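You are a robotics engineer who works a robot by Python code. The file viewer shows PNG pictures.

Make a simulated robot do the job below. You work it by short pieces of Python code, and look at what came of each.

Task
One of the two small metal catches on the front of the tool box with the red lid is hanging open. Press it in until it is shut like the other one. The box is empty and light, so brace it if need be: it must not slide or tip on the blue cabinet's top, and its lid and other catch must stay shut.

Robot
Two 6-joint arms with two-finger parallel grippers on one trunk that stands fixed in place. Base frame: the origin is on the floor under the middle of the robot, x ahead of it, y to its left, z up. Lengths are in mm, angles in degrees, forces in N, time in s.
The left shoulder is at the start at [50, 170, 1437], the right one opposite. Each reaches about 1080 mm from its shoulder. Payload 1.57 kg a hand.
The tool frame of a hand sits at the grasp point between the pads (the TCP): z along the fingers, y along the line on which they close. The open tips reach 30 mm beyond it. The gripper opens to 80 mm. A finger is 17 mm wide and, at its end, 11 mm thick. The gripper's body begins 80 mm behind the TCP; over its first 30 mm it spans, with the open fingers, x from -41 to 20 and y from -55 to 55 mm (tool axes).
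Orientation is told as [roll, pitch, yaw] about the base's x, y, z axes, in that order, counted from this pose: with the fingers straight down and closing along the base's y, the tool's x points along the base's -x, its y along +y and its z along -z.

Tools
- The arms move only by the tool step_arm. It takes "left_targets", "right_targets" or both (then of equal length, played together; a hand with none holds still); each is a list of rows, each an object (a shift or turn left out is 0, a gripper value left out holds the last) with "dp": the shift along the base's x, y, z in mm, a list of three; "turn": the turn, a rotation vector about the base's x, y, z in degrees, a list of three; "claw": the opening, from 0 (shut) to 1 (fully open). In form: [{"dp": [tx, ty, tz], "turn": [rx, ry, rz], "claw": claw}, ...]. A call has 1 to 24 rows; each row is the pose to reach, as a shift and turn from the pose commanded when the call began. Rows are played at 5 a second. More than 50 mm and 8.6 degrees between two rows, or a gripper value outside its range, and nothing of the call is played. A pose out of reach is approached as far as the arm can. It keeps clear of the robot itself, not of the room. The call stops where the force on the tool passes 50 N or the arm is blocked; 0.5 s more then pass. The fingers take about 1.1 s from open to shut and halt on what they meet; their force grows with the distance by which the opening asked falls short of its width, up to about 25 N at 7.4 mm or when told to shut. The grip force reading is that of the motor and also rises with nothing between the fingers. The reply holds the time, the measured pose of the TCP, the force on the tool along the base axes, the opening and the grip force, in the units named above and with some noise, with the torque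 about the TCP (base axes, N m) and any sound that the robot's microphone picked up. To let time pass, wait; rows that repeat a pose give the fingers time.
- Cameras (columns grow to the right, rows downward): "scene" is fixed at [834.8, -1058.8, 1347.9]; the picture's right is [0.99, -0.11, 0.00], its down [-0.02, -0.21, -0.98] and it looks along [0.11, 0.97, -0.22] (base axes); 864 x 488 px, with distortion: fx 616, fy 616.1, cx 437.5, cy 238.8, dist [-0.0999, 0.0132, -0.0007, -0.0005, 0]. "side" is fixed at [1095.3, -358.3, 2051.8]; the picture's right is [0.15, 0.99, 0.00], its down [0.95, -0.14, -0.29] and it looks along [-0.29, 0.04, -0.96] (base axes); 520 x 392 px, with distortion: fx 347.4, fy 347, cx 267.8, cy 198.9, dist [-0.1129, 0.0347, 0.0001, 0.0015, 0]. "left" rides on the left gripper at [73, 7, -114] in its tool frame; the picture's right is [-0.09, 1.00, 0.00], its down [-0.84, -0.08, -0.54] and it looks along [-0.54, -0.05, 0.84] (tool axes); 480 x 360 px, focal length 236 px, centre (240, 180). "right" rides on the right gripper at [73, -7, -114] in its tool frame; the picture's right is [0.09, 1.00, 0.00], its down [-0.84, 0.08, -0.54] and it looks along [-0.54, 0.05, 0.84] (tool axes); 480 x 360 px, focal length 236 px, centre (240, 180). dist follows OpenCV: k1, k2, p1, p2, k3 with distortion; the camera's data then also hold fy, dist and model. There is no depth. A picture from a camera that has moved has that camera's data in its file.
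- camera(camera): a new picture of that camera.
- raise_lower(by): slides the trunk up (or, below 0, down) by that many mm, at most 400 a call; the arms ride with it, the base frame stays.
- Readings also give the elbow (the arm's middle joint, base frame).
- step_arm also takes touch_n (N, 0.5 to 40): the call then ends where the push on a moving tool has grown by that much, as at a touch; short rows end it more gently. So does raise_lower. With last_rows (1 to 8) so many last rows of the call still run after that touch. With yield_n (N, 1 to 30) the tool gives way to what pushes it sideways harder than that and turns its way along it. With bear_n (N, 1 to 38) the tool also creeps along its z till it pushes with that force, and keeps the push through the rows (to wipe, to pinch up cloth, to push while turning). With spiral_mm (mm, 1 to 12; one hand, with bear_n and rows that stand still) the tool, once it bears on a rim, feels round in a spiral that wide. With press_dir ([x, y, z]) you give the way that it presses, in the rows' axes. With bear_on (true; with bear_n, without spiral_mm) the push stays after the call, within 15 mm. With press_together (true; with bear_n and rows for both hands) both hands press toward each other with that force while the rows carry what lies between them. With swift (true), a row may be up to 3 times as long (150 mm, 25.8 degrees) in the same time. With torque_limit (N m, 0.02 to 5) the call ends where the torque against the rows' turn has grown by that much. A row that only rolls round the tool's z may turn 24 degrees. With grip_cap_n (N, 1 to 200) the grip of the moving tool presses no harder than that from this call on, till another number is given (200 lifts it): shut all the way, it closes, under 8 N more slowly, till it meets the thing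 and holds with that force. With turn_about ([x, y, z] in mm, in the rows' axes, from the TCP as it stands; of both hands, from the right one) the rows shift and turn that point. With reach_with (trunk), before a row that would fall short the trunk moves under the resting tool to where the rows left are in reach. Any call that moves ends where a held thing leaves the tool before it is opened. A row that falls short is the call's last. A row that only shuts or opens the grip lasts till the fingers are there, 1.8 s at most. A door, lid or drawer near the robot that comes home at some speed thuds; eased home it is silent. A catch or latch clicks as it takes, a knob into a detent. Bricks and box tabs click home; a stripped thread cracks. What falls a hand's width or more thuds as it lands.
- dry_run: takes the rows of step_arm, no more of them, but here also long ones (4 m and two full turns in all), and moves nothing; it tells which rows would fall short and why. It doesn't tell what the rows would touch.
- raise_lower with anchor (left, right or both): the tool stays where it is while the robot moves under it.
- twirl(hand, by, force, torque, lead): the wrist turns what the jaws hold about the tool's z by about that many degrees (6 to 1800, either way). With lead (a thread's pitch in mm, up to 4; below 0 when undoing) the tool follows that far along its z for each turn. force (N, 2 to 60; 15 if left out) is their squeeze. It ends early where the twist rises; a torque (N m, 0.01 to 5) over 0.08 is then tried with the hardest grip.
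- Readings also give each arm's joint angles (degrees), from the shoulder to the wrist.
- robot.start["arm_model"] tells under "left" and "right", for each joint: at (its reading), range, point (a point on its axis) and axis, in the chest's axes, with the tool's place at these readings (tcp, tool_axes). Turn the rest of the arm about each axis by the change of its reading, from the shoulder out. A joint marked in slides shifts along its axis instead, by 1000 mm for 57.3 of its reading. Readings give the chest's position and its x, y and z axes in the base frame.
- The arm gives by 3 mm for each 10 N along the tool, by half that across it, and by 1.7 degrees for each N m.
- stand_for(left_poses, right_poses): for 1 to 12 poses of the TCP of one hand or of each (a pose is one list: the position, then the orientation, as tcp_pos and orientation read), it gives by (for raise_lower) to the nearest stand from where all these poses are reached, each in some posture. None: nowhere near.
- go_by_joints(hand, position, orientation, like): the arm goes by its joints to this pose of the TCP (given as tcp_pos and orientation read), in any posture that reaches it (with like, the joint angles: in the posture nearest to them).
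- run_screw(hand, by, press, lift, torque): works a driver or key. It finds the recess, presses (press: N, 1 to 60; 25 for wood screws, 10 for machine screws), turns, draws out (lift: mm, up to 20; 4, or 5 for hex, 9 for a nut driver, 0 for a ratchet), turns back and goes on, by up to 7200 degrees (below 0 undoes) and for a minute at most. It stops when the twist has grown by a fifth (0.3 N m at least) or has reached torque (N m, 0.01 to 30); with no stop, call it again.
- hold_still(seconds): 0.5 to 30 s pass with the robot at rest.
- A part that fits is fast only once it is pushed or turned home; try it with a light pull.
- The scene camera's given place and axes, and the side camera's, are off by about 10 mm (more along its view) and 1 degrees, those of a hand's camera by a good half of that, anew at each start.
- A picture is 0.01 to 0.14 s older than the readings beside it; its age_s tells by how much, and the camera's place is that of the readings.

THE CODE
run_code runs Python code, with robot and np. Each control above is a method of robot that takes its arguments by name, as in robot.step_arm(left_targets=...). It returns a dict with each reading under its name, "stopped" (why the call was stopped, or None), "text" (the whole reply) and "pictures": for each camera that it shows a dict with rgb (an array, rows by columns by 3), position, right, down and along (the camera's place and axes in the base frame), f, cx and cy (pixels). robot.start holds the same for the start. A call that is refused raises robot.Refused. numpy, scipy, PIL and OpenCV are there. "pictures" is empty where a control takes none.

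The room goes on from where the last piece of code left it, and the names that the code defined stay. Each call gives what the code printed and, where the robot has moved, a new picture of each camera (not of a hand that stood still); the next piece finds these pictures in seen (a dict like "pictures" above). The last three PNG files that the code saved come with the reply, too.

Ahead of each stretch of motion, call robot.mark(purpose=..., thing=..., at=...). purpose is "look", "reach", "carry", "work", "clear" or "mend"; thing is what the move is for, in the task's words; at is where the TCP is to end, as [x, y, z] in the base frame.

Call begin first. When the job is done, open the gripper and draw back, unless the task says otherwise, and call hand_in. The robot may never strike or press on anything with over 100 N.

Request:
begin()

```text
The code runs in /workdir/runs/start0.
time: 0.0
left_tcp_pos: [719.0, 196.3, 1215.1]
left_orientation: [0.0, -0.1, 0.0]
left_ft_force: [-0.3, -0.7, -0.3]
left_ft_torque: [0.03, -0.03, 0.0]
left_width: 79.9
left_grip_force: 0.1
left_joint angles: [2.4, 0.0, 6.9, 8.5, 0.0, -90.0, -2.4]
left_elbow: [619.9, 193.4, 1437.6]
right_tcp_pos: [629.8, -473.7, 1215.3]
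right_orientation: [0.0, 0.0, 0.1]
right_ft_force: [-0.1, -0.3, 0.4]
right_ft_torque: [0.0, 0.02, 0.02]
right_width: 79.8
right_grip_force: 0.2
right_joint angles: [27.6, 0.0, 6.4, 8.1, 0.0, -90.0, -27.6]
right_elbow: [540.1, -427.8, 1435.4]
trunk travel left (down, up): [-942.0, 28.0]
chest position: [0.5, -0.5, 1435.5]
chest axes: [[1.0, 0.0, -0.0006], [0.0, 1.0, 0.0004], [0.0006, -0.0004, 1.0]]
at 0 s; pictures: scene, right, left, side
```

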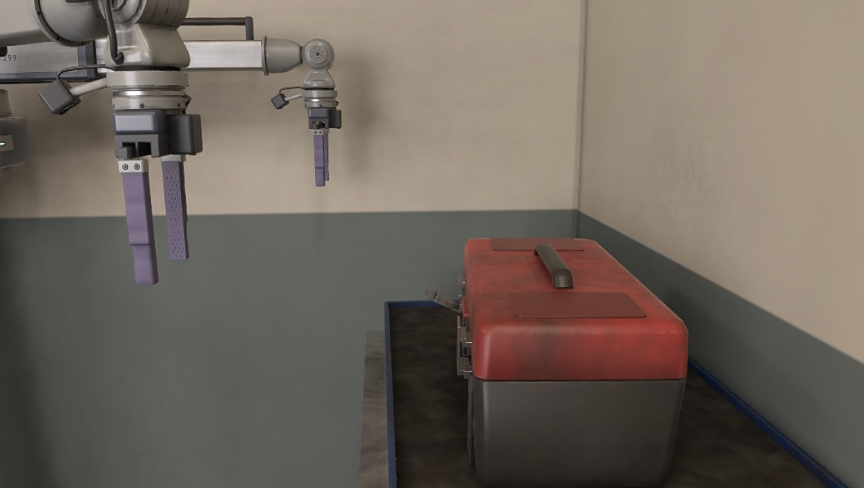

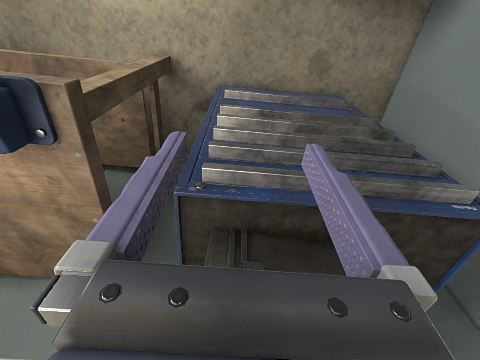

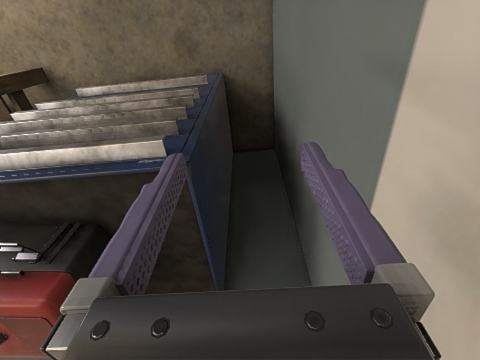

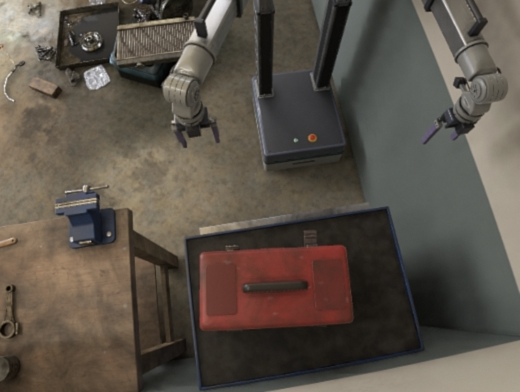

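```python
from PIL import Image
import cv2
P=robot.start['pictures']
for k,v in P.items(): print(k,{a:(b if a!='rgb' else b.shape) for a,b in v.items()})
def crop(p,box,s,name):
    im=Image.fromarray(p['rgb']).crop(box); im=im.resize((im.width*s,im.height*s),Image.BICUBIC); im.save(name)
crop(P['scene'],(400,220,560,400),6,'a.png')
crop(P['side'],(180,195,370,345),6,'b.png')
crop(P['left'],(0,200,140,360),6,'c.png')
print(robot.start['arm_model'])
```

```text
scene {'position': array([  834.8, -1058.8,  1347.9]), 'right': array([ 0.9941, -0.1083,  0.    ]), 'down': array([-0.0234, -0.2149, -0.9764]), 'along': array([ 0.1058,  0.9706, -0.2162]), 'f': 616.0, 'cx': 437.5, 'cy': 238.8, 'fy': 616.1, 'dist': array([-0.0999,  0.0132, -0.0007, -0.0005,  0.    ]), 'model': 'radial', 'age_s': 0.034, 'rgb': (488, 864, 3)}
right {'position': array([ 556.2, -479.6, 1329.7]), 'right': array([-9.220e-02,  9.957e-01,  9.000e-04]), 'down': array([0.8363, 0.0771, 0.5428]), 'along': array([ 0.5404,  0.0508, -0.8399]), 'f': 236.5, 'cx': 240.0, 'cy': 180.0, 'age_s': 0.043, 'rgb': (360, 480, 3)}
left {'position': array([ 646.1,  204.2, 1329.9]), 'right': array([ 0.092 ,  0.9957, -0.    ]), 'down': array([ 0.8368, -0.0773,  0.542 ]), 'along': array([ 0.5397, -0.0498, -0.8404]), 'f': 236.5, 'cx': 240.0, 'cy': 180.0, 'age_s': 0.048, 'rgb': (360, 480, 3)}
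side {'position': array([1095.3, -358.3, 2051.8]), 'right': array([0.1491, 0.9888, 0.    ]), 'down': array([ 0.9453, -0.1425, -0.2936]), 'along': array([-0.2903,  0.0438, -0.9559]), 'f': 347.4, 'cx': 267.8, 'cy': 198.9, 'fy': 347.0, 'dist': array([-1.129e-01,  3.470e-02,  1.000e-04,  1.500e-03,  0.000e+00]), 'model': 'radial', 'age_s': 0.026, 'rgb': (392, 520, 3)}
{'left': {'at': [2.37, 0.0, 6.94, 8.46, 0.0, -90.0, -2.37], 'range': [[-107.0, 107.0], [0.0, 0.0], [0.0, 14.0], [0.0, 14.0], [-164.0, 164.0], [-115.0, 115.0], [-172.0, 172.0]], 'point': [[49.2, 170.5, -109.4], [49.1, 170.6, 0.6], [450.0, 187.1, 0.9], [617.4, 194.1, 1.0], [617.4, 194.1, 1.0], [717.4, 198.2, 1.0], [717.4, 198.2, -64.0]], 'axis': [[-0.0006, 0.0004, 1.0], [0.0, 0.0, 0.0], [0.9992, 0.0413, 0.0006], [0.9992, 0.0413, 0.0006], [-0.9992, -0.0413, -0.0006], [0.0413, -0.9991, 0.0004], [-0.0006, 0.0003, 1.0]], 'slides': [False, False, True, True, False, False, False], 'tcp': [717.5, 198.1, -219.0], 'tool_axes': [[-1.0, 0.0, -0.0006], [0.0, 1.0, -0.0003], [0.0006, -0.0003, -1.0]]}, 'right': {'at': [27.57, 0.0, 6.36, 8.13, 0.0, -90.0, -27.57], 'range': [[-107.0, 107.0], [0.0, 0.0], [0.0, 14.0], [0.0, 14.0], [-164.0, 164.0], [-115.0, 115.0], [-172.0, 172.0]], 'point': [[49.2, -169.5, -109.2], [49.1, -169.4, 0.8], [395.7, -350.4, 1.1], [539.2, -425.3, 1.2], [539.2, -425.3, 1.2], [627.8, -471.6, 1.2], [627.9, -471.6, -63.8]], 'axis': [[0.0006, -0.0004, -1.0], [0.0, 0.0, 0.0], [0.8865, -0.4628, 0.0007], [0.8865, -0.4628, 0.0007], [0.8865, -0.4628, 0.0007], [-0.4628, -0.8865, 0.0001], [0.0006, -0.0004, -1.0]], 'slides': [False, False, True, True, False, False, False], 'tcp': [628.0, -471.7, -218.8], 'tool_axes': [[-1.0, 0.0, -0.0006], [-0.0001, 1.0, -0.0004], [0.0006, -0.0004, -1.0]]}}
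at 0 s; pictures: a.png, b.png, c.png
```

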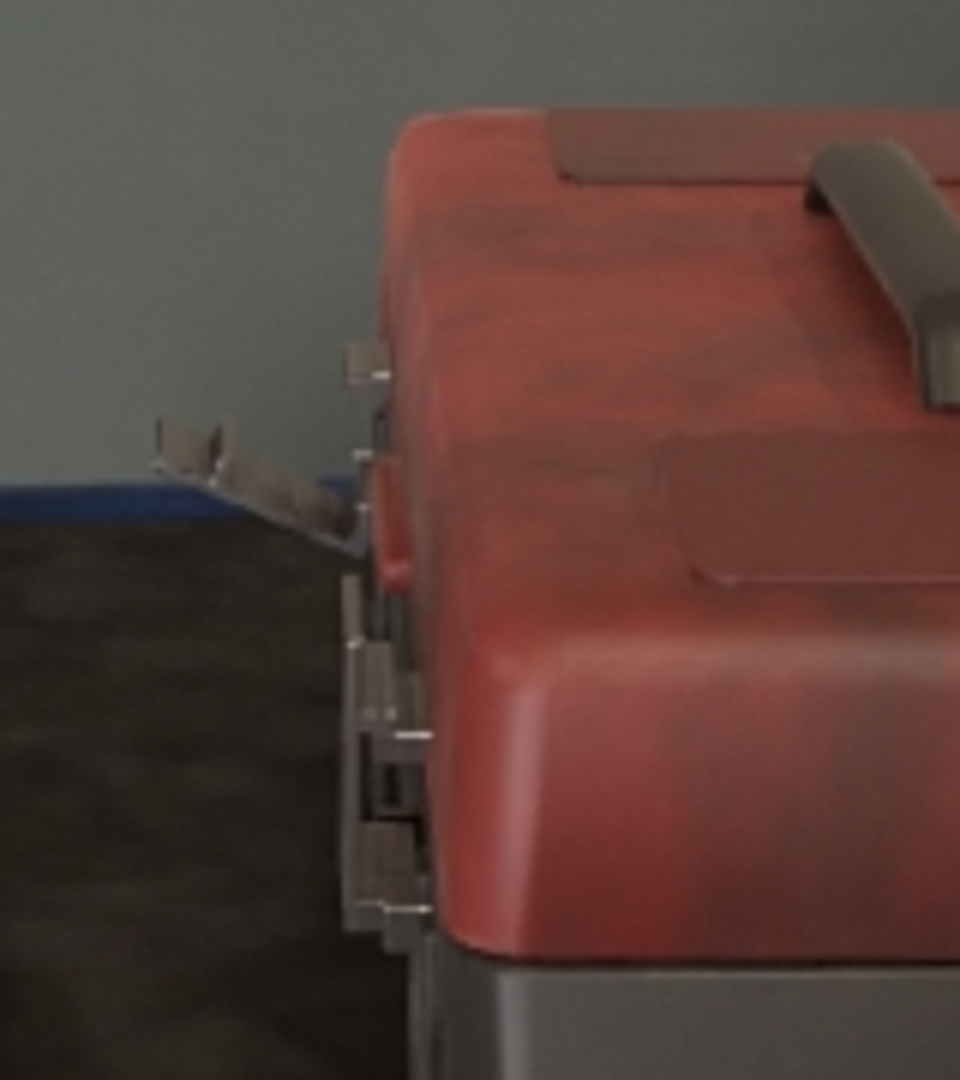

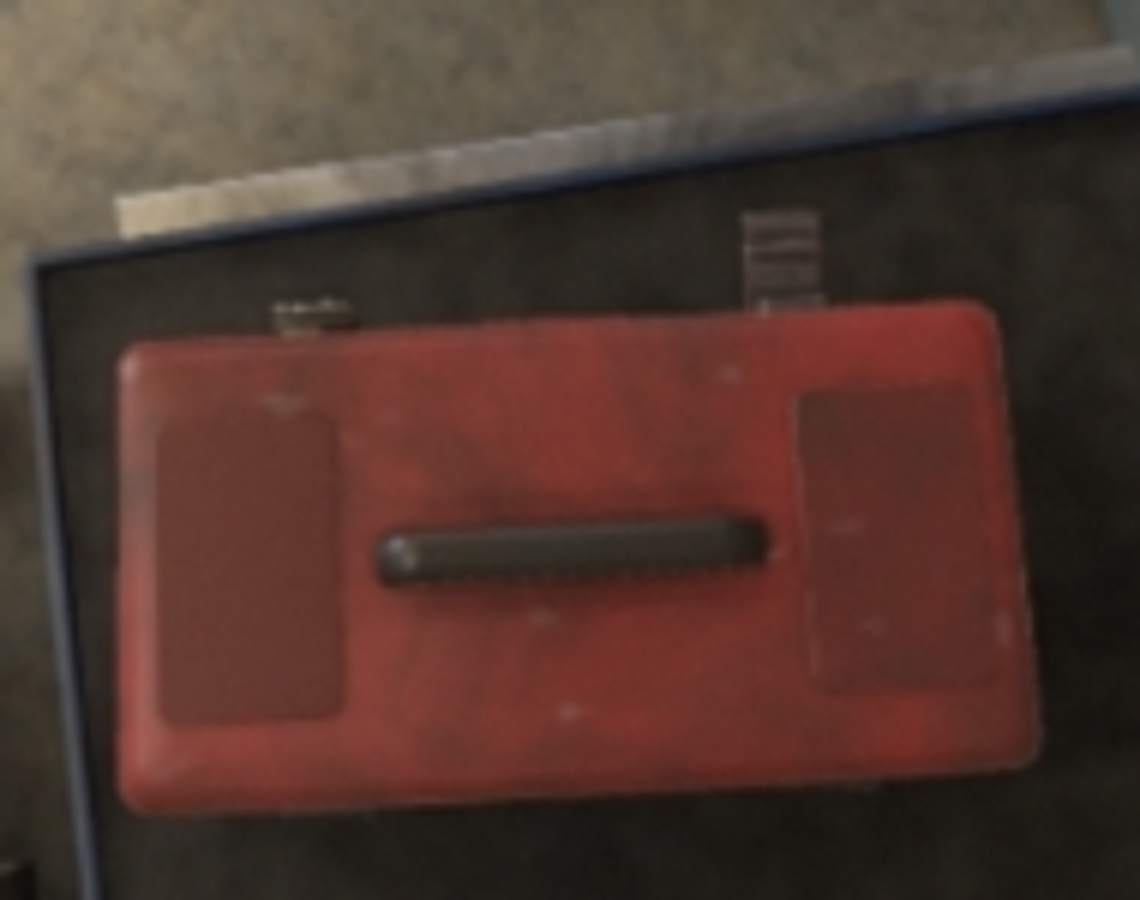

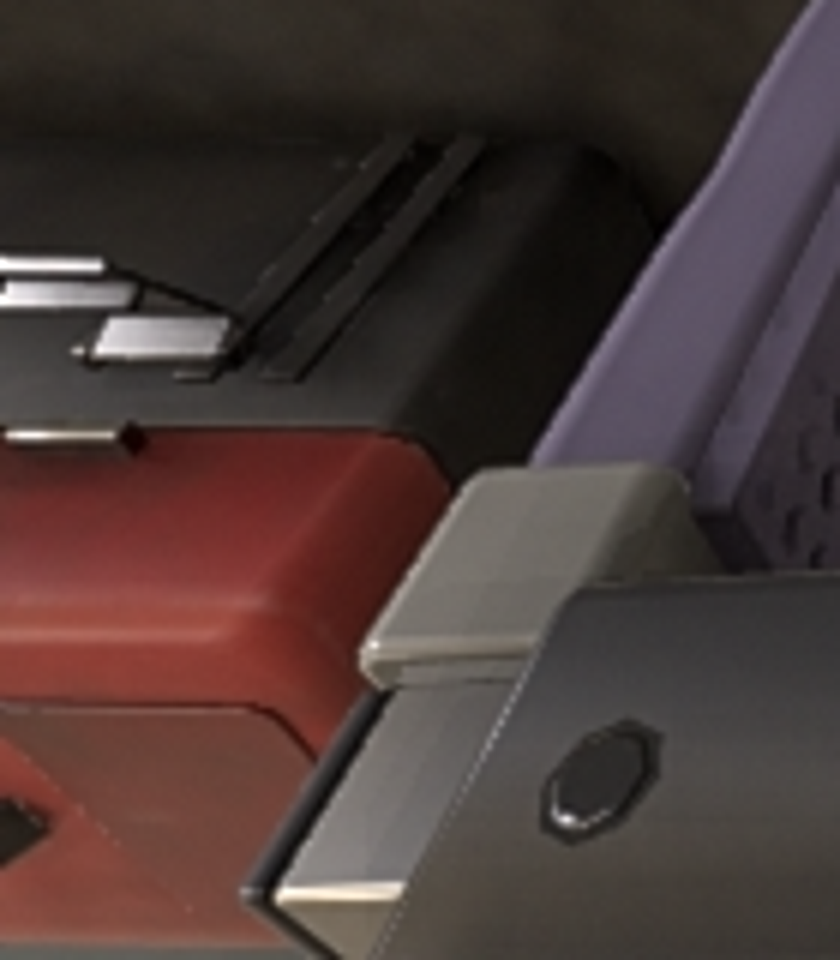

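```python
def ray(p,u,v):
    fy=p.get('fy',p['f'])
    if 'dist' in p:
        K=np.array([[p['f'],0,p['cx']],[0,fy,p['cy']],[0,0,1.]])
        x,y=cv2.undistortPoints(np.array([[[u,v]]],float),K,np.array(p['dist'],float))[0,0]
    else: x,y=(u-p['cx'])/p['f'],(v-p['cy'])/fy
    d=x*np.array(p['right'])+y*np.array(p['down'])+np.array(p['along'])
    return np.array(p['position'],float),d/np.linalg.norm(d)
def tri(*rs):
    A=np.zeros((3,3));b=np.zeros(3)
    for o,d in rs:
        M=np.eye(3)-np.outer(d,d);A+=M;b+=M@o
    X=np.linalg.solve(A,b)
    return X.round(1),[round(float(np.linalg.norm(np.cross(X-o,d))),1) for o,d in rs]
def proj(p,X):
    q=np.array(X,float)-p['position'];x=q@p['right']/(q@p['along']);y=q@p['down']/(q@p['along'])
    if 'dist' in p:
        k1,k2,p1,p2,k3=p['dist'];r=x*x+y*y;s=1+k1*r+k2*r*r+k3*r**3
        x,y=x*s+2*p1*x*y+p2*(r+2*x*x),y*s+p1*(r+2*y*y)+2*p2*x*y
    return np.array([p['cx']+p['f']*x,p['cy']+p.get('fy',p['f'])*y])
def onz(r,z):
    o,d=r;return (o+d*(z-o[2])/d[2]).round(1)
S=lambda u,v:ray(P['scene'],400+u/6-.5,220+v/6-.5)
T=lambda u,v:ray(P['side'],180+u/6-.5,195+v/6-.5)
L=lambda u,v:ray(P['left'],u/6-.5,200+v/6-.5)
print('tip near',tri(S(157,465),T(742,213)))
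print('tip far',tri(S(160,420),T(818,210),L(103,260)))
print('closed catch top near',tri(S(352,643),T(275,305)))
print('panel L far front corner',tri(S(548,108),T(985,385),L(275,705)))
print('panel L near front corner',tri(S(565,183),T(795,392)))
print('panel R near front corner',tri(S(700,583),T(158,418)))
print('panel R far front corner',tri(S(655,432),T(338,408)))
print('panel R near back corner',tri(ray(P['scene'],648,317),T(158,725)))
print('cab far front corner',tri(ray(P['scene'],386,302),ray(P['side'],388,207),ray(P['left'],186,170)))
print('TCP proj', [ (k,proj(P[c],robot.start[k+'_tcp_pos']).round(1)) for k in ('left','right') for c in ('scene','side')])
crop(P['scene'],(380,220,720,488),3,'a.png')
crop(P['scene'],(415,270,485,390),10,'b.png')
crop(P['left'],(0,130,240,360),4,'c.png')
```

```text
tip near (array([ 907.7, -227.9, 1078.9]), [0.8, 0.8])
tip far (array([ 909.2, -185.9, 1069. ]), [8.4, 3.9, 7.8])
closed catch top near (array([ 923.9, -449.1, 1116.1]), [0.6, 0.6])
panel L far front corner (array([1011.8, -143.4, 1136.8]), [9.3, 1.4, 8.6])
panel L near front corner (array([1003.1, -228.3, 1145.2]), [1.9, 1.9])
panel R near front corner (array([ 972.1, -502.9, 1144.6]), [0.4, 0.4])
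panel R far front corner (array([ 980.5, -425.1, 1146. ]), [1.9, 1.9])
panel R near back corner (array([1100.9, -517.4, 1143.5]), [1.3, 1.3])
cab far front corner (array([854. ,  83.8, 965.6]), [6.6, 6.0, 5.4])
TCP proj [('left', array([312.9, 170.6])), ('left', array([445.5, 130.8])), ('right', array([157. , 247.7])), ('right', array([199.9, 133.1]))]
at 0 s; pictures: a.png, b.png, c.png
```

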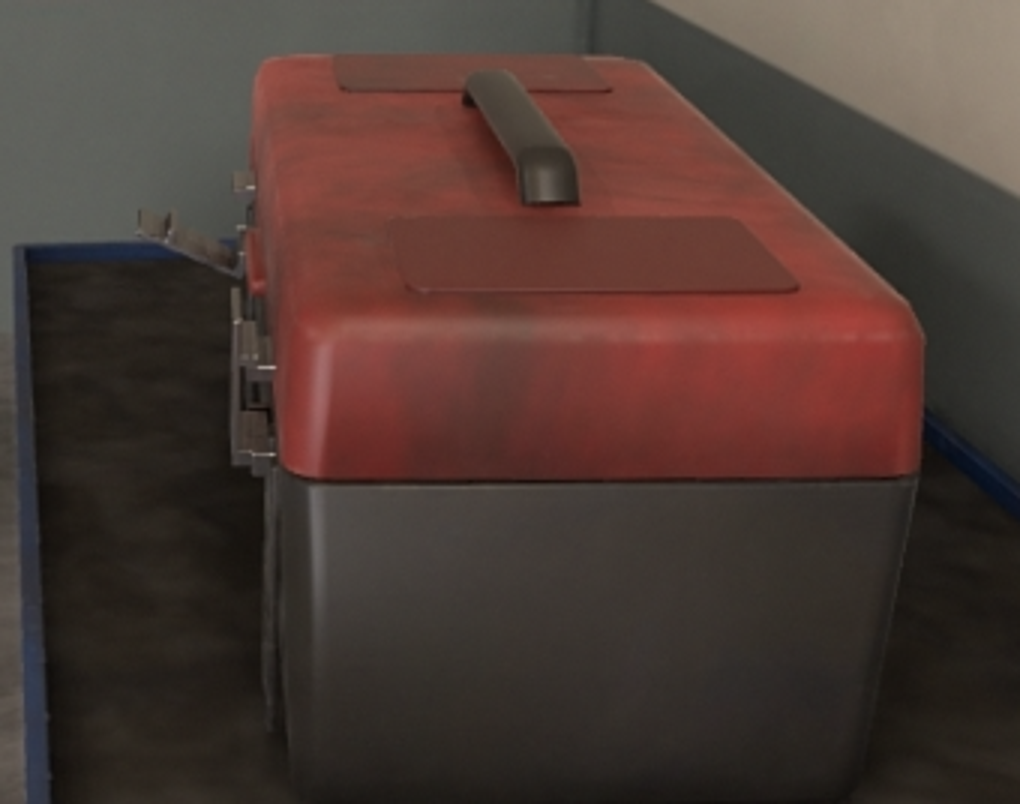

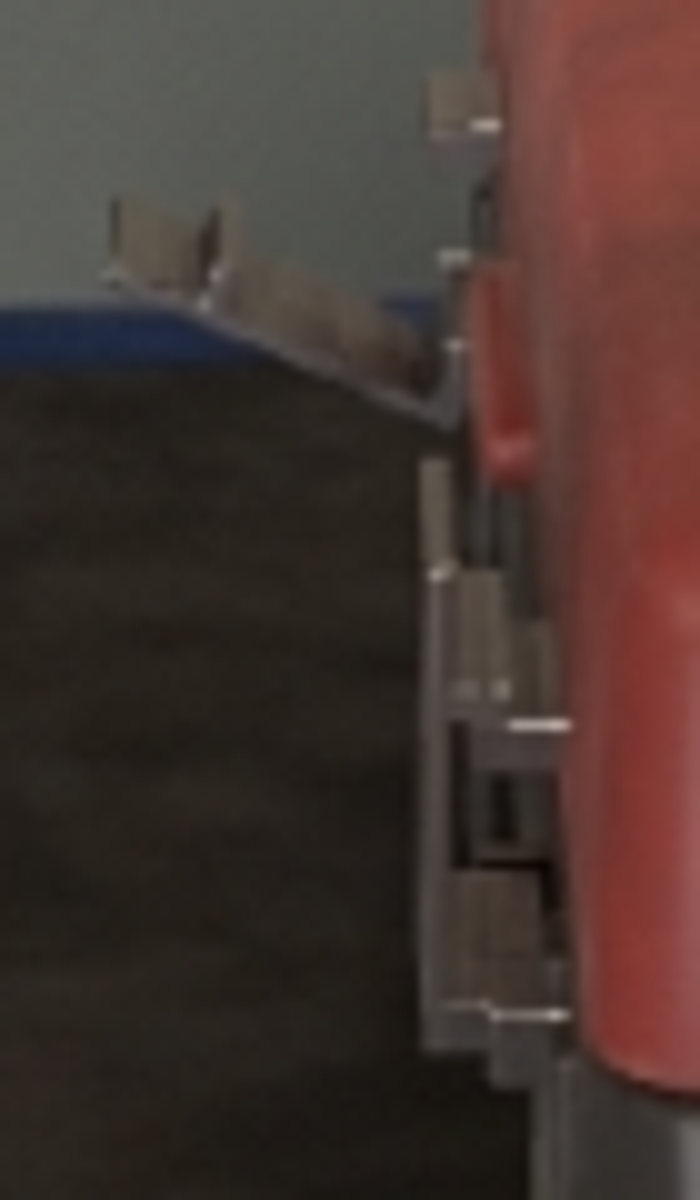

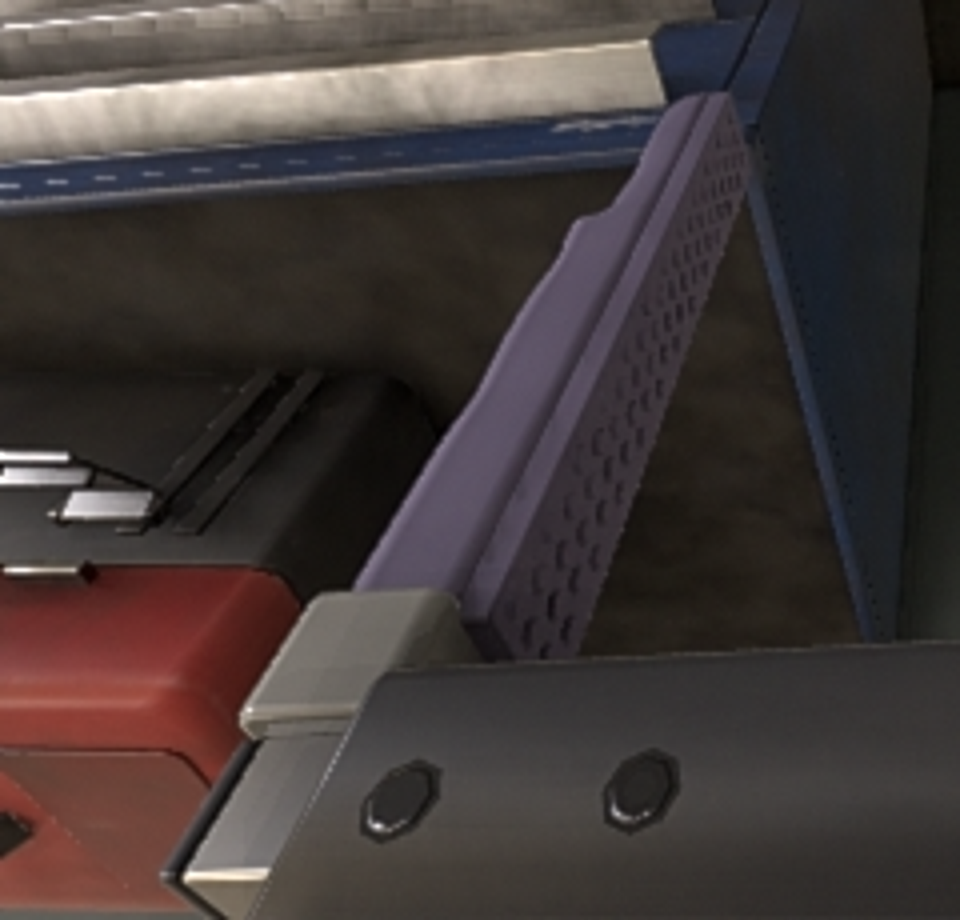

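```python
crop(P['scene'],(110,200,210,300),8,'a.png')
crop(P['scene'],(290,120,350,200),10,'b.png')
im=Image.new('RGB',(1280,640))
im.paste(Image.fromarray(P['side']['rgb']).crop((160,90,240,170)).resize((640,640),Image.BICUBIC),(0,0))
im.paste(Image.fromarray(P['side']['rgb']).crop((410,90,490,170)).resize((640,640),Image.BICUBIC),(640,0))
im.save('c.png')
for k in ('left','right'):
  for c in ('scene','side'):
    t=np.array(robot.start[k+'_tcp_pos'])
    print(k,c,[proj(P[c],t+[0,s*45.5,-30]).round(1) for s in (-1,1)])
```

```text
left scene [array([311.4, 188.4]), array([315.4, 182.5])]
left side [array([425.8, 137.6]), array([455.1, 133.9])]
right scene [array([143.8, 292. ]), array([174.4, 265.8])]
right side [array([185.7, 140.5]), array([218. , 135.8])]
at 0 s; pictures: a.png, b.png, c.png
```

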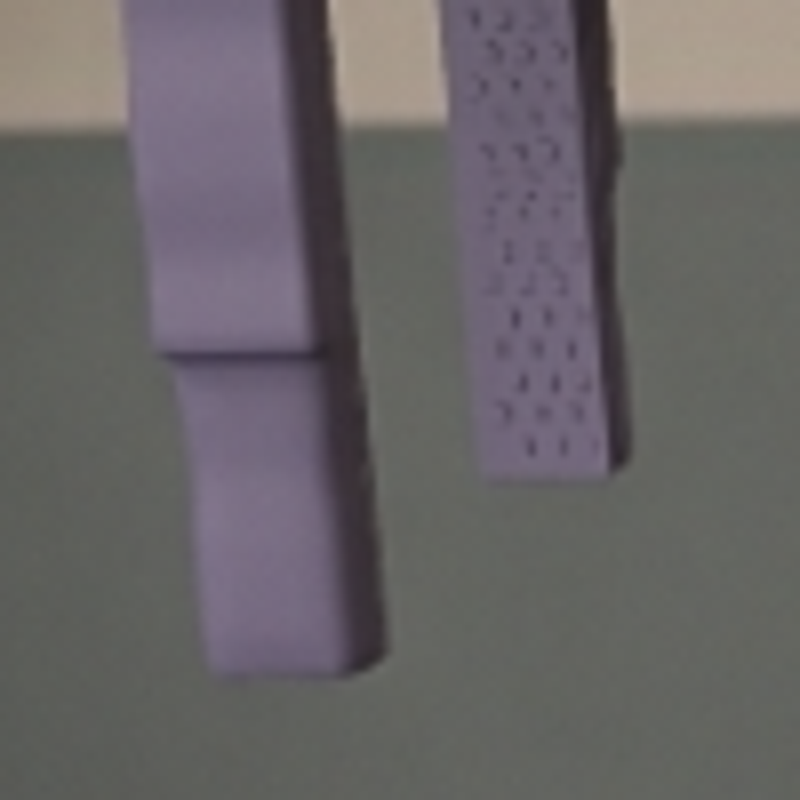

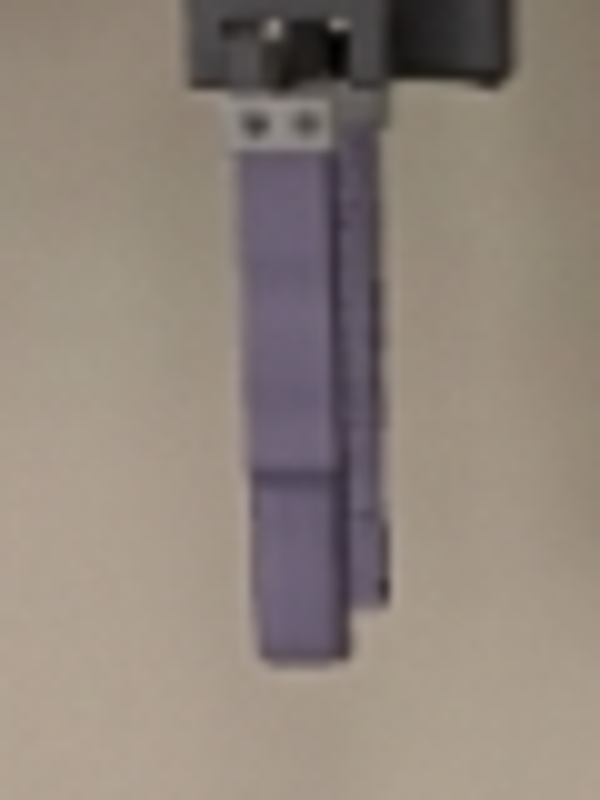

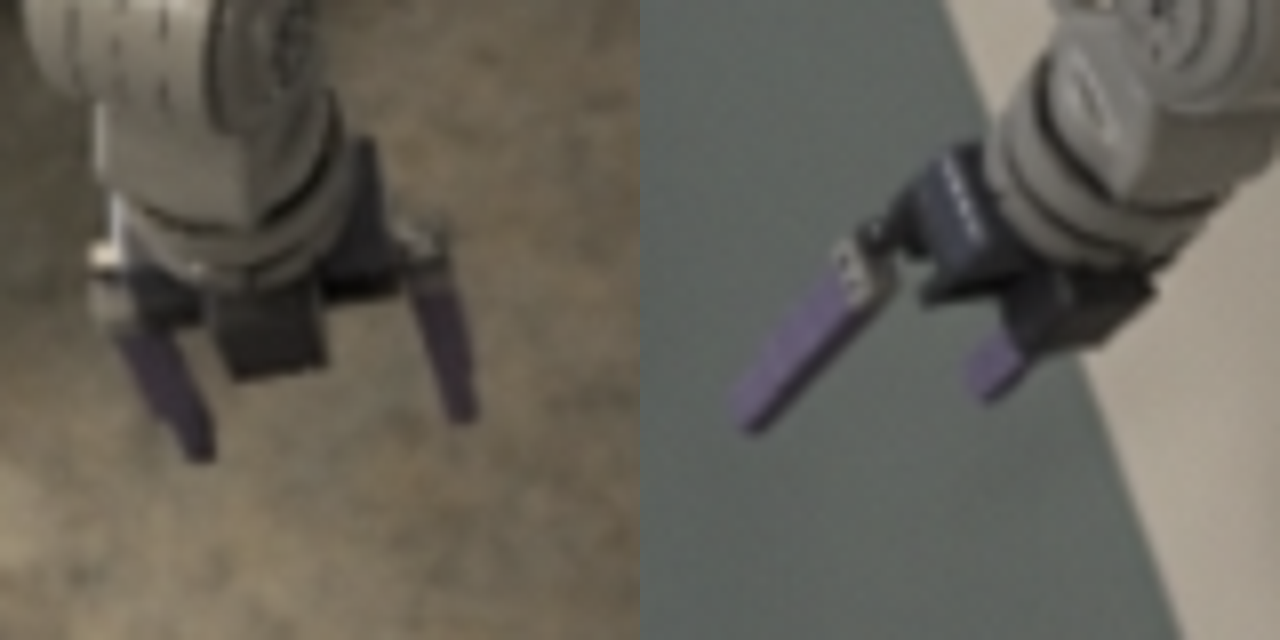

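```python
from scipy.spatial.transform import Rotation as R
from scipy.optimize import least_squares
def adj(p,q):
    r=R.from_rotvec(np.radians(q[3:])).as_matrix();n=dict(p)
    n['position']=np.array(p['position'])+q[:3]
    for a in('right','down','along'):n[a]=r@np.array(p[a])
    return n
known=[('scene',[629.8,-522.7,1185.3],(110+280/8-.5,200+678/8-.5)),('scene',[629.8,-433.7,1185.3],(110+545/8-.5,200+480/8-.5)),
('scene',[719,147.3,1185.1],(290+30.3-.5,120+66.2-.5)),('scene',[727.5,236.3,1185.1],(290+38.5-.5,120+60.8-.5)),
('side',[638.3,-518.7,1185.3],(160+203/8-.5,90+463/8-.5)),('side',[638.3,-428.7,1185.3],(160+463/8-.5,90+423/8-.5)),
('side',[727.5,151.3,1185.1],(410+115/8-.5,90+433/8-.5)),('side',[727.5,241.3,1185.1],(410+350/8-.5,90+403/8-.5))]
s_=lambda u,v:('scene',(400+u/6-.5,220+v/6-.5));t_=lambda u,v:('side',(180+u/6-.5,195+v/6-.5));l_=lambda u,v:('left',(u/6-.5,200+v/6-.5))
ties={'tipN':[s_(157,465),t_(742,213)],'tipF':[s_(160,420),t_(818,210),l_(103,260)],'shutTopN':[s_(352,643),t_(275,305)],'shutTopF':[s_(352,577),t_(350,301)],
'pLff':[s_(548,110),t_(980,388),l_(270,708)],'pLnf':[s_(565,181),t_(797,395)],'pRnf':[s_(700,581),t_(160,420)],'pRff':[s_(657,434),t_(335,411)],'pRnb':[('scene',(646,316)),t_(162,722)],
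'cabFF':[('scene',(385,302)),('side',(388,207)),('left',(186,165))],'cabNF':[t_(33,265),('right',(175,193))]}
names=list(ties);cams=['scene','side','left','right']
X0=np.array([tri(*[ray(P[c],*uv) for c,uv in ties[n]])[0] for n in names])
def res(x):
    C={c:adj(P[c],x[6*i:6*i+6]) for i,c in enumerate(cams)};X=x[24:].reshape(-1,3);r=[]
    for i,c in enumerate(cams):
        k=1 if i<2 else .55
        r+=list(x[6*i:6*i+3]/(8*k))+list(x[6*i+3:6*i+6]/(.7*k))
    for c,Y,uv in known:r+=list((proj(C[c],Y)-uv)/.6)
    for n,Y in zip(names,X):
        for c,uv in ties[n]:r+=list((proj(C[c],Y)-uv)/(1.5 if n.startswith('cab') else .8))
    return np.array(r)
o=least_squares(res,np.r_[np.zeros(24),X0.ravel()],loss='soft_l1')
print(o.x[:24].reshape(4,6).round(2),o.cost)
for n,Y in zip(names,o.x[24:].reshape(-1,3)):print(n,Y.round(1))
Q={c:o.x[6*i:6*i+6] for i,c in enumerate(cams)}
R0=np.diag([-1.,1,-1])
def ori(tilt,yaw): return R.from_euler('z',yaw,degrees=True)*R.from_euler('y',-tilt,degrees=True)
def pose_from_w(w,tilt,yaw):
    r=ori(tilt,yaw);return np.array(w)+220*r.apply([0,0,-1]),r
l0=np.array(robot.start['left_tcp_pos']);r0=np.array(robot.start['right_tcp_pos'])
pl,rl=pose_from_w([770,-190,1435],20,-6.4);pr,rr=pose_from_w([800,-370,1435],51,-6.4)
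print(pl,pr)
d=robot.dry_run(left_targets=[{'dp':list(pl-l0),'turn':list(rl.as_rotvec(degrees=True))}],right_targets=[{'dp':list(pr-r0),'turn':list(rr.as_rotvec(degrees=True))}])
print(d['text'])
d=robot.dry_run(left_targets=[{'dp':list(pl-l0-[0,0,135]),'turn':list(rl.as_rotvec(degrees=True))}],right_targets=[{'dp':list(pr-r0-[0,0,135]),'turn':list(rr.as_rotvec(degrees=True))}])
print(d['text'])
```

```text
[[ 2.740e+00  9.350e+00 -1.158e+01  2.600e-01 -2.300e-01  9.900e-01]
 [-5.000e-02  5.000e-01  4.670e+00  2.400e-01  4.400e-01 -1.600e-01]
 [-8.500e-01 -3.000e-01  4.570e+00 -2.500e-01 -5.000e-02 -1.000e-02]
 [-1.200e-01 -1.790e+00  3.700e-01 -9.000e-02 -1.000e-02 -7.000e-02]] 7.298761276404997
tipN [ 897.5 -221.  1072.7]
tipF [ 901.5 -181.8 1071.6]
shutTopN [ 915.3 -445.5 1110.8]
shutTopF [ 919.4 -411.3 1110.9]
pLff [1003.1 -141.7 1139.2]
pLnf [ 993.5 -220.7 1139.4]
pRnf [ 964.3 -499.1 1139.5]
pRff [ 972.9 -422.7 1140.4]
pRnb [1090.1 -511.7 1139.8]
cabFF [841.8  87.3 966.3]
cabNF [ 843.5 -585.8  949.6]
[ 844.77550215 -198.38741644 1228.26762343] [ 969.9065995  -389.05807871 1296.54951397]
left hand would fall short: row 1 (row 1: the arm can't take that pose from this posture; short by 357.0 mm and 18.0 degrees; another posture of the arm reaches the last pose; with reach_with the robot looks for a place from which the rows are in reach)
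right hand would fall short: row 1 (row 1: the arm can't take that pose from this posture; short by 350.0 mm and 50.0 degrees; another posture of the arm reaches the last pose; with reach_with the robot looks for a place from which the rows are in reach)
left hand would fall short: row 1 (row 1: the arm can't take that pose from this posture; short by 428.0 mm and 21.0 degrees; no clear posture reaches the last pose from here; with reach_with the robot looks for a place from which the rows are in reach)
right hand would fall short: row 1 (row 1: the arm can't take that pose from this posture; short by 345.0 mm and 50.0 degrees; no clear posture reaches the last pose from here; with reach_with the robot looks for a place from which the rows are in reach)
at 0 s; pictures: scene, side
```

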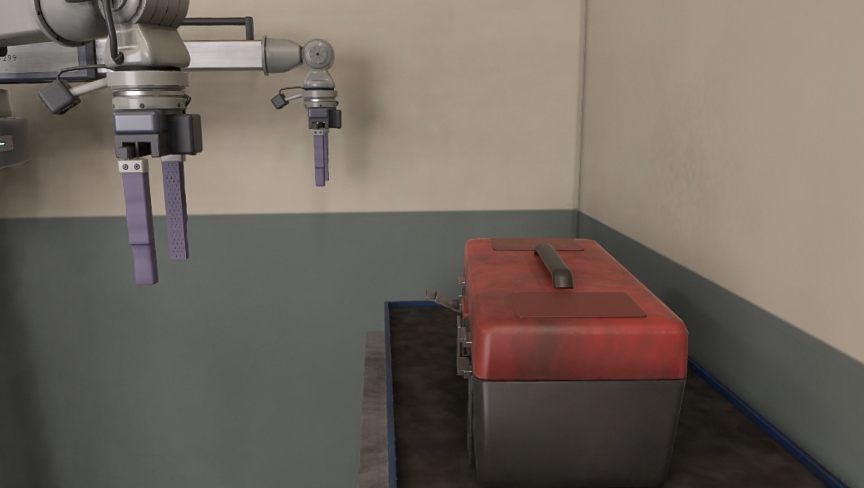

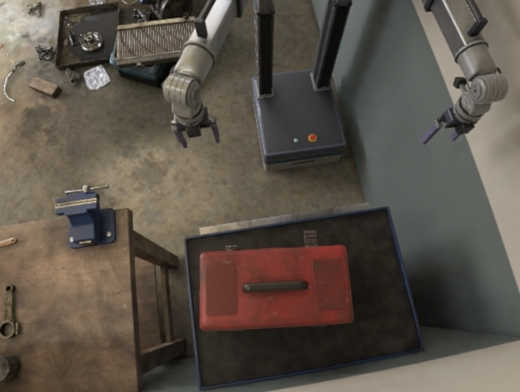

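```python
def rot_of(o): return R.from_euler('xyz',o,degrees=True)
def wrist(p,r): return np.array(p)-220*r.apply([0,0,-1])
def path_w(p0,r0_,w1,r1,n,claw=None,ease=True,dz=0):
    w0=wrist(p0,r0_);w1=np.array([w1[0],w1[1],w0[2]+dz]);rv=(r1*r0_.inv()).as_rotvec();rows=[]
    for i in range(1,n+1):
        s=i/n
        if ease: s=0.5*s+0.5*(3*s*s-2*s**3)
        d=R.from_rotvec(rv*s);p=w0+(w1-w0)*s+220*(d*r0_).apply([0,0,-1])
        row={'dp':[float(a) for a in p-p0],'turn':[float(a) for a in d.as_rotvec(degrees=True)]}
        if claw is not None: row['claw']=claw
        rows.append(row)
    return rows
I=R.identity()
Lr=path_w(l0,I,[770,-190],ori(20,-6.4),14,0);Rr=path_w(r0,I,[800,-370],ori(51,-6.4),14)
print(robot.dry_run(left_targets=Lr,right_targets=Rr)['text'])
for dz in(-30,-60,-135):
    Lr=path_w(l0,I,[770,-190],ori(20,-6.4),14,0,dz=dz);Rr=path_w(r0,I,[800,-370],ori(51,-6.4),14,dz=dz)
    print(dz,robot.dry_run(left_targets=Lr,right_targets=Rr)['text'])
print(robot.dry_run(left_targets=[{'dp':[0,0,-20]}])['text'])
```

```text
every row is in reach
-30 left hand would fall short: row 3, 4, 5, 6, 7, 8, 9, 10, 11, 12, 13, 14 (row 3: the arm can't take that pose from this posture; short by 29.0 mm and 1.0 degrees; no clear posture reaches the last pose from here; with reach_with the robot looks for a place from which the rows are in reach)
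right hand would fall short: row 3, 4, 5, 6, 7, 8, 9, 10, 11, 12, 13, 14 (row 3: the arm can't take that pose from this posture; short by 26.0 mm and 3.0 degrees; no clear posture reaches the last pose from here; with reach_with the robot looks for a place from which the rows are in reach)
-60 left hand would fall short: row 2, 3, 4, 5, 6, 7, 8, 9, 10, 11, 12, 13, 14 (row 2: the arm can't take that pose from this posture; short by 24.0 mm and 1.0 degrees; no clear posture reaches the last pose from here; with reach_with the robot looks for a place from which the rows are in reach)
right hand would fall short: row 2, 3, 4, 5, 6, 7, 8, 9, 10, 11, 12, 13, 14 (row 2: the arm can't take that pose from this posture; short by 21.0 mm and 3.0 degrees; no clear posture reaches the last pose from here; with reach_with the robot looks for a place from which the rows are in reach)
-135 left hand would fall short: row 1, 2, 3, 4, 5, 6, 7, 8, 9, 10, 11, 12, 13, 14 (row 1: the arm can't take that pose from this posture; short by 14.0 mm and 1.0 degrees; no clear posture reaches the last pose from here; with reach_with the robot looks for a place from which the rows are in reach)
right hand would fall short: row 1, 2, 3, 4, 5, 6, 7, 8, 9, 10, 11, 12, 13, 14 (row 1: the arm can't take that pose from this posture; short by 13.0 mm and 2.0 degrees; no clear posture reaches the last pose from here; with reach_with the robot looks for a place from which the rows are in reach)
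left hand would fall short: row 1 (row 1: the arm can't take that pose from this posture; short by 20.0 mm and 0.0 degrees; no clear posture reaches the last pose from here; with reach_with the robot looks for a place from which the rows are in reach)
at 0 s; pictures: scene, side
```

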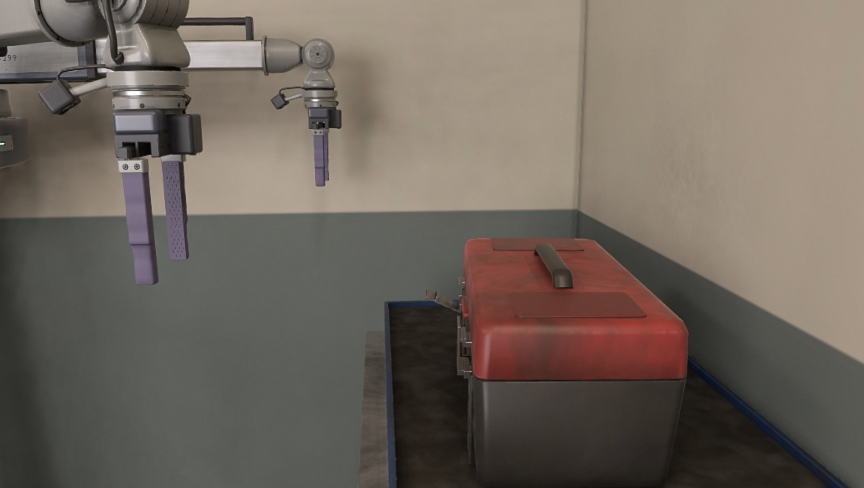

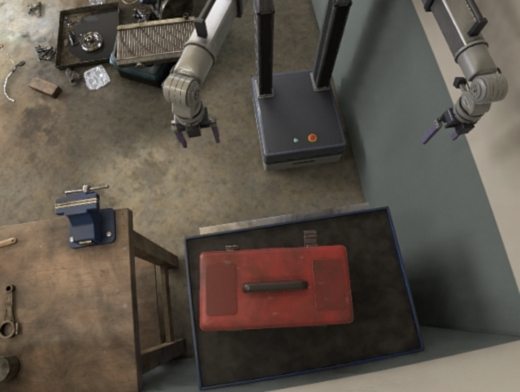

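```python
rl=ori(26,-6.4);rr=ori(56.5,8)
Lr=path_w(l0,I,[752,-185],rl,12,0);Rr=path_w(r0,I,[783,-385],rr,12)
d=robot.dry_run(left_targets=Lr,right_targets=Rr);print(d['text'])
if 'every row is in reach' in d['text']:
    robot.mark(purpose='reach',thing='open catch and lid of the tool box',at=[float(a) for a in l0+Lr[-1]['dp']])
    a=robot.step_arm(left_targets=Lr,right_targets=Rr);print(a['text'])
```

```text
every row is in reach
time: 3.7
left_tcp_pos: [840.0, -172.7, 1235.4]
left_orientation: [0.0, -24.6, -6.1]
left_ft_force: [0.0, 0.1, 0.0]
left_ft_torque: [-0.02, 0.03, 0.01]
left_width: 0.2
left_grip_force: 19.8
left_joint angles: [-25.4, 0.0, 10.0, 11.4, -8.6, -66.9, 21.1]
left_elbow: [658.3, -120.0, 1436.7]
left hand out of reach, approached as far as the arm can: row 12 (row 12: the arm can't take that pose from this posture; short by 22.0 mm and 1.0 degrees)
right_tcp_pos: [964.5, -357.7, 1314.6]
right_orientation: [-0.2, -56.7, 7.9]
right_ft_force: [0.0, -0.1, -0.3]
right_ft_torque: [-0.02, -0.03, -0.05]
right_width: 79.8
right_grip_force: 0.0
right_joint angles: [16.2, 0.0, 9.6, 11.1, 31.6, -40.1, -39.0]
right_elbow: [684.5, -352.4, 1437.8]
left joints allow a turn about the tool's z of: [190.0, -150.0]
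right joints allow a turn about the tool's z of: [210.0, -130.0]
trunk travel left (down, up): [-942.0, 28.0]
chest position: [1.3, -0.5, 1435.9]
chest axes: [[1.0, 0.0, -0.0009], [0.0, 1.0, 0.0008], [0.0009, -0.0008, 1.0]]
at 4 s; pictures: scene, right, left, side
```

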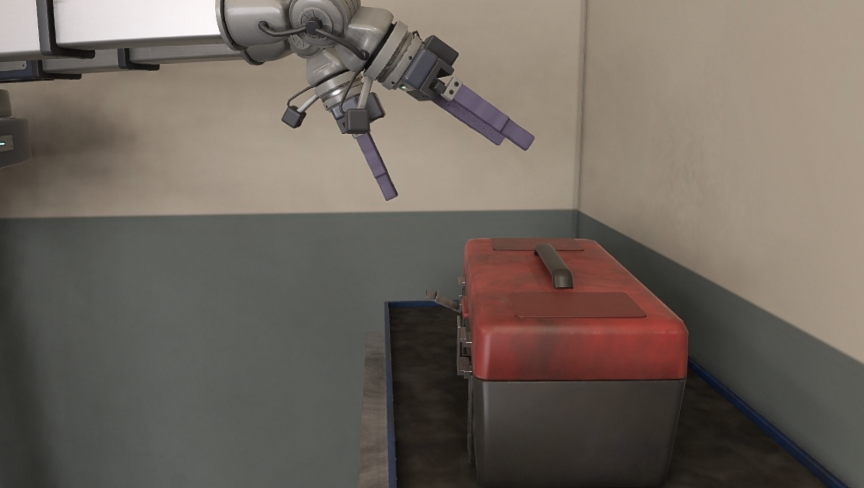

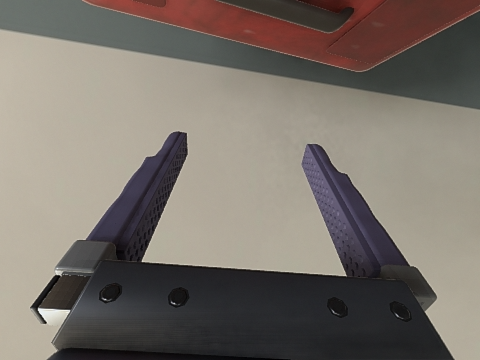

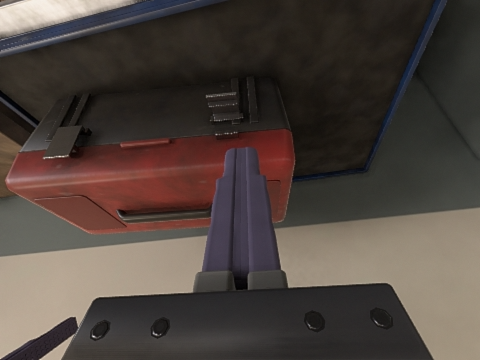

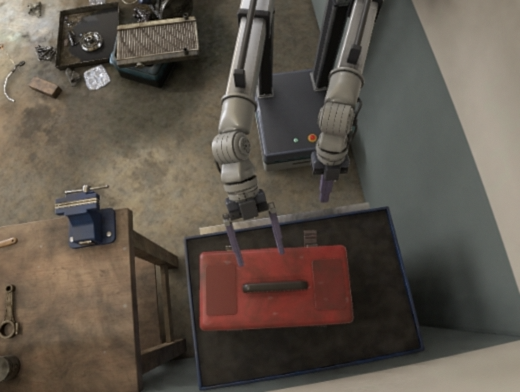

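```python
P1=dict(seen);a1=a
lp=np.array(a['left_tcp_pos']);lr=rot_of(a['left_orientation']);print(wrist(lp,lr))
for w,t in(([752,-185],26),([770,-187],32),([782,-188],39),([790,-200],39),([760,-230],30)):
    print(w,t,robot.dry_run(left_targets=path_w(lp,lr,w,ori(t,-6.4),4))['text'])
crop(P1['left'],(180,60,300,170),9,'a.png')
crop(P1['left'],(20,80,160,180),8,'b.png')
crop(P1['scene'],(340,110,560,220),5,'c.png')
```

```text
[ 748.93676683 -162.9681478  1435.43194399]
[752, -185] 26 left hand would fall short: row 1, 2, 3, 4 (row 1: the arm can't take that pose from this posture; short by 6.0 mm and 0.0 degrees; no clear posture reaches the last pose from here; with reach_with the robot looks for a place from which the rows are in reach)
[770, -187] 32 left hand would fall short: row 1, 2, 3, 4 (row 1: the arm can't take that pose from this posture; short by 11.0 mm and 1.0 degrees; no clear posture reaches the last pose from here; it does with the tool turned by [-13.0, 1.0, -8.0] degrees about the base axes; with reach_with the robot looks for a place from which the rows are in reach)
[782, -188] 39 left hand would fall short: row 1, 2, 3, 4 (row 1: the arm can't take that pose from this posture; short by 10.0 mm and 1.0 degrees; no clear posture reaches the last pose from here; with reach_with the robot looks for a place from which the rows are in reach)
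[790, -200] 39 left hand would fall short: row 1, 2, 3, 4 (row 1: the arm can't take that pose from this posture; short by 11.0 mm and 1.0 degrees; no clear posture reaches the last pose from here; with reach_with the robot looks for a place from which the rows are in reach)
[760, -230] 30 left hand would fall short: row 1, 2, 3, 4 (row 1: the arm can't take that pose from this posture; short by 9.0 mm and 0.0 degrees; no clear posture reaches the last pose from here; with reach_with the robot looks for a place from which the rows are in reach)
at 4 s; pictures: scene, side, a.png, b.png, c.png
```

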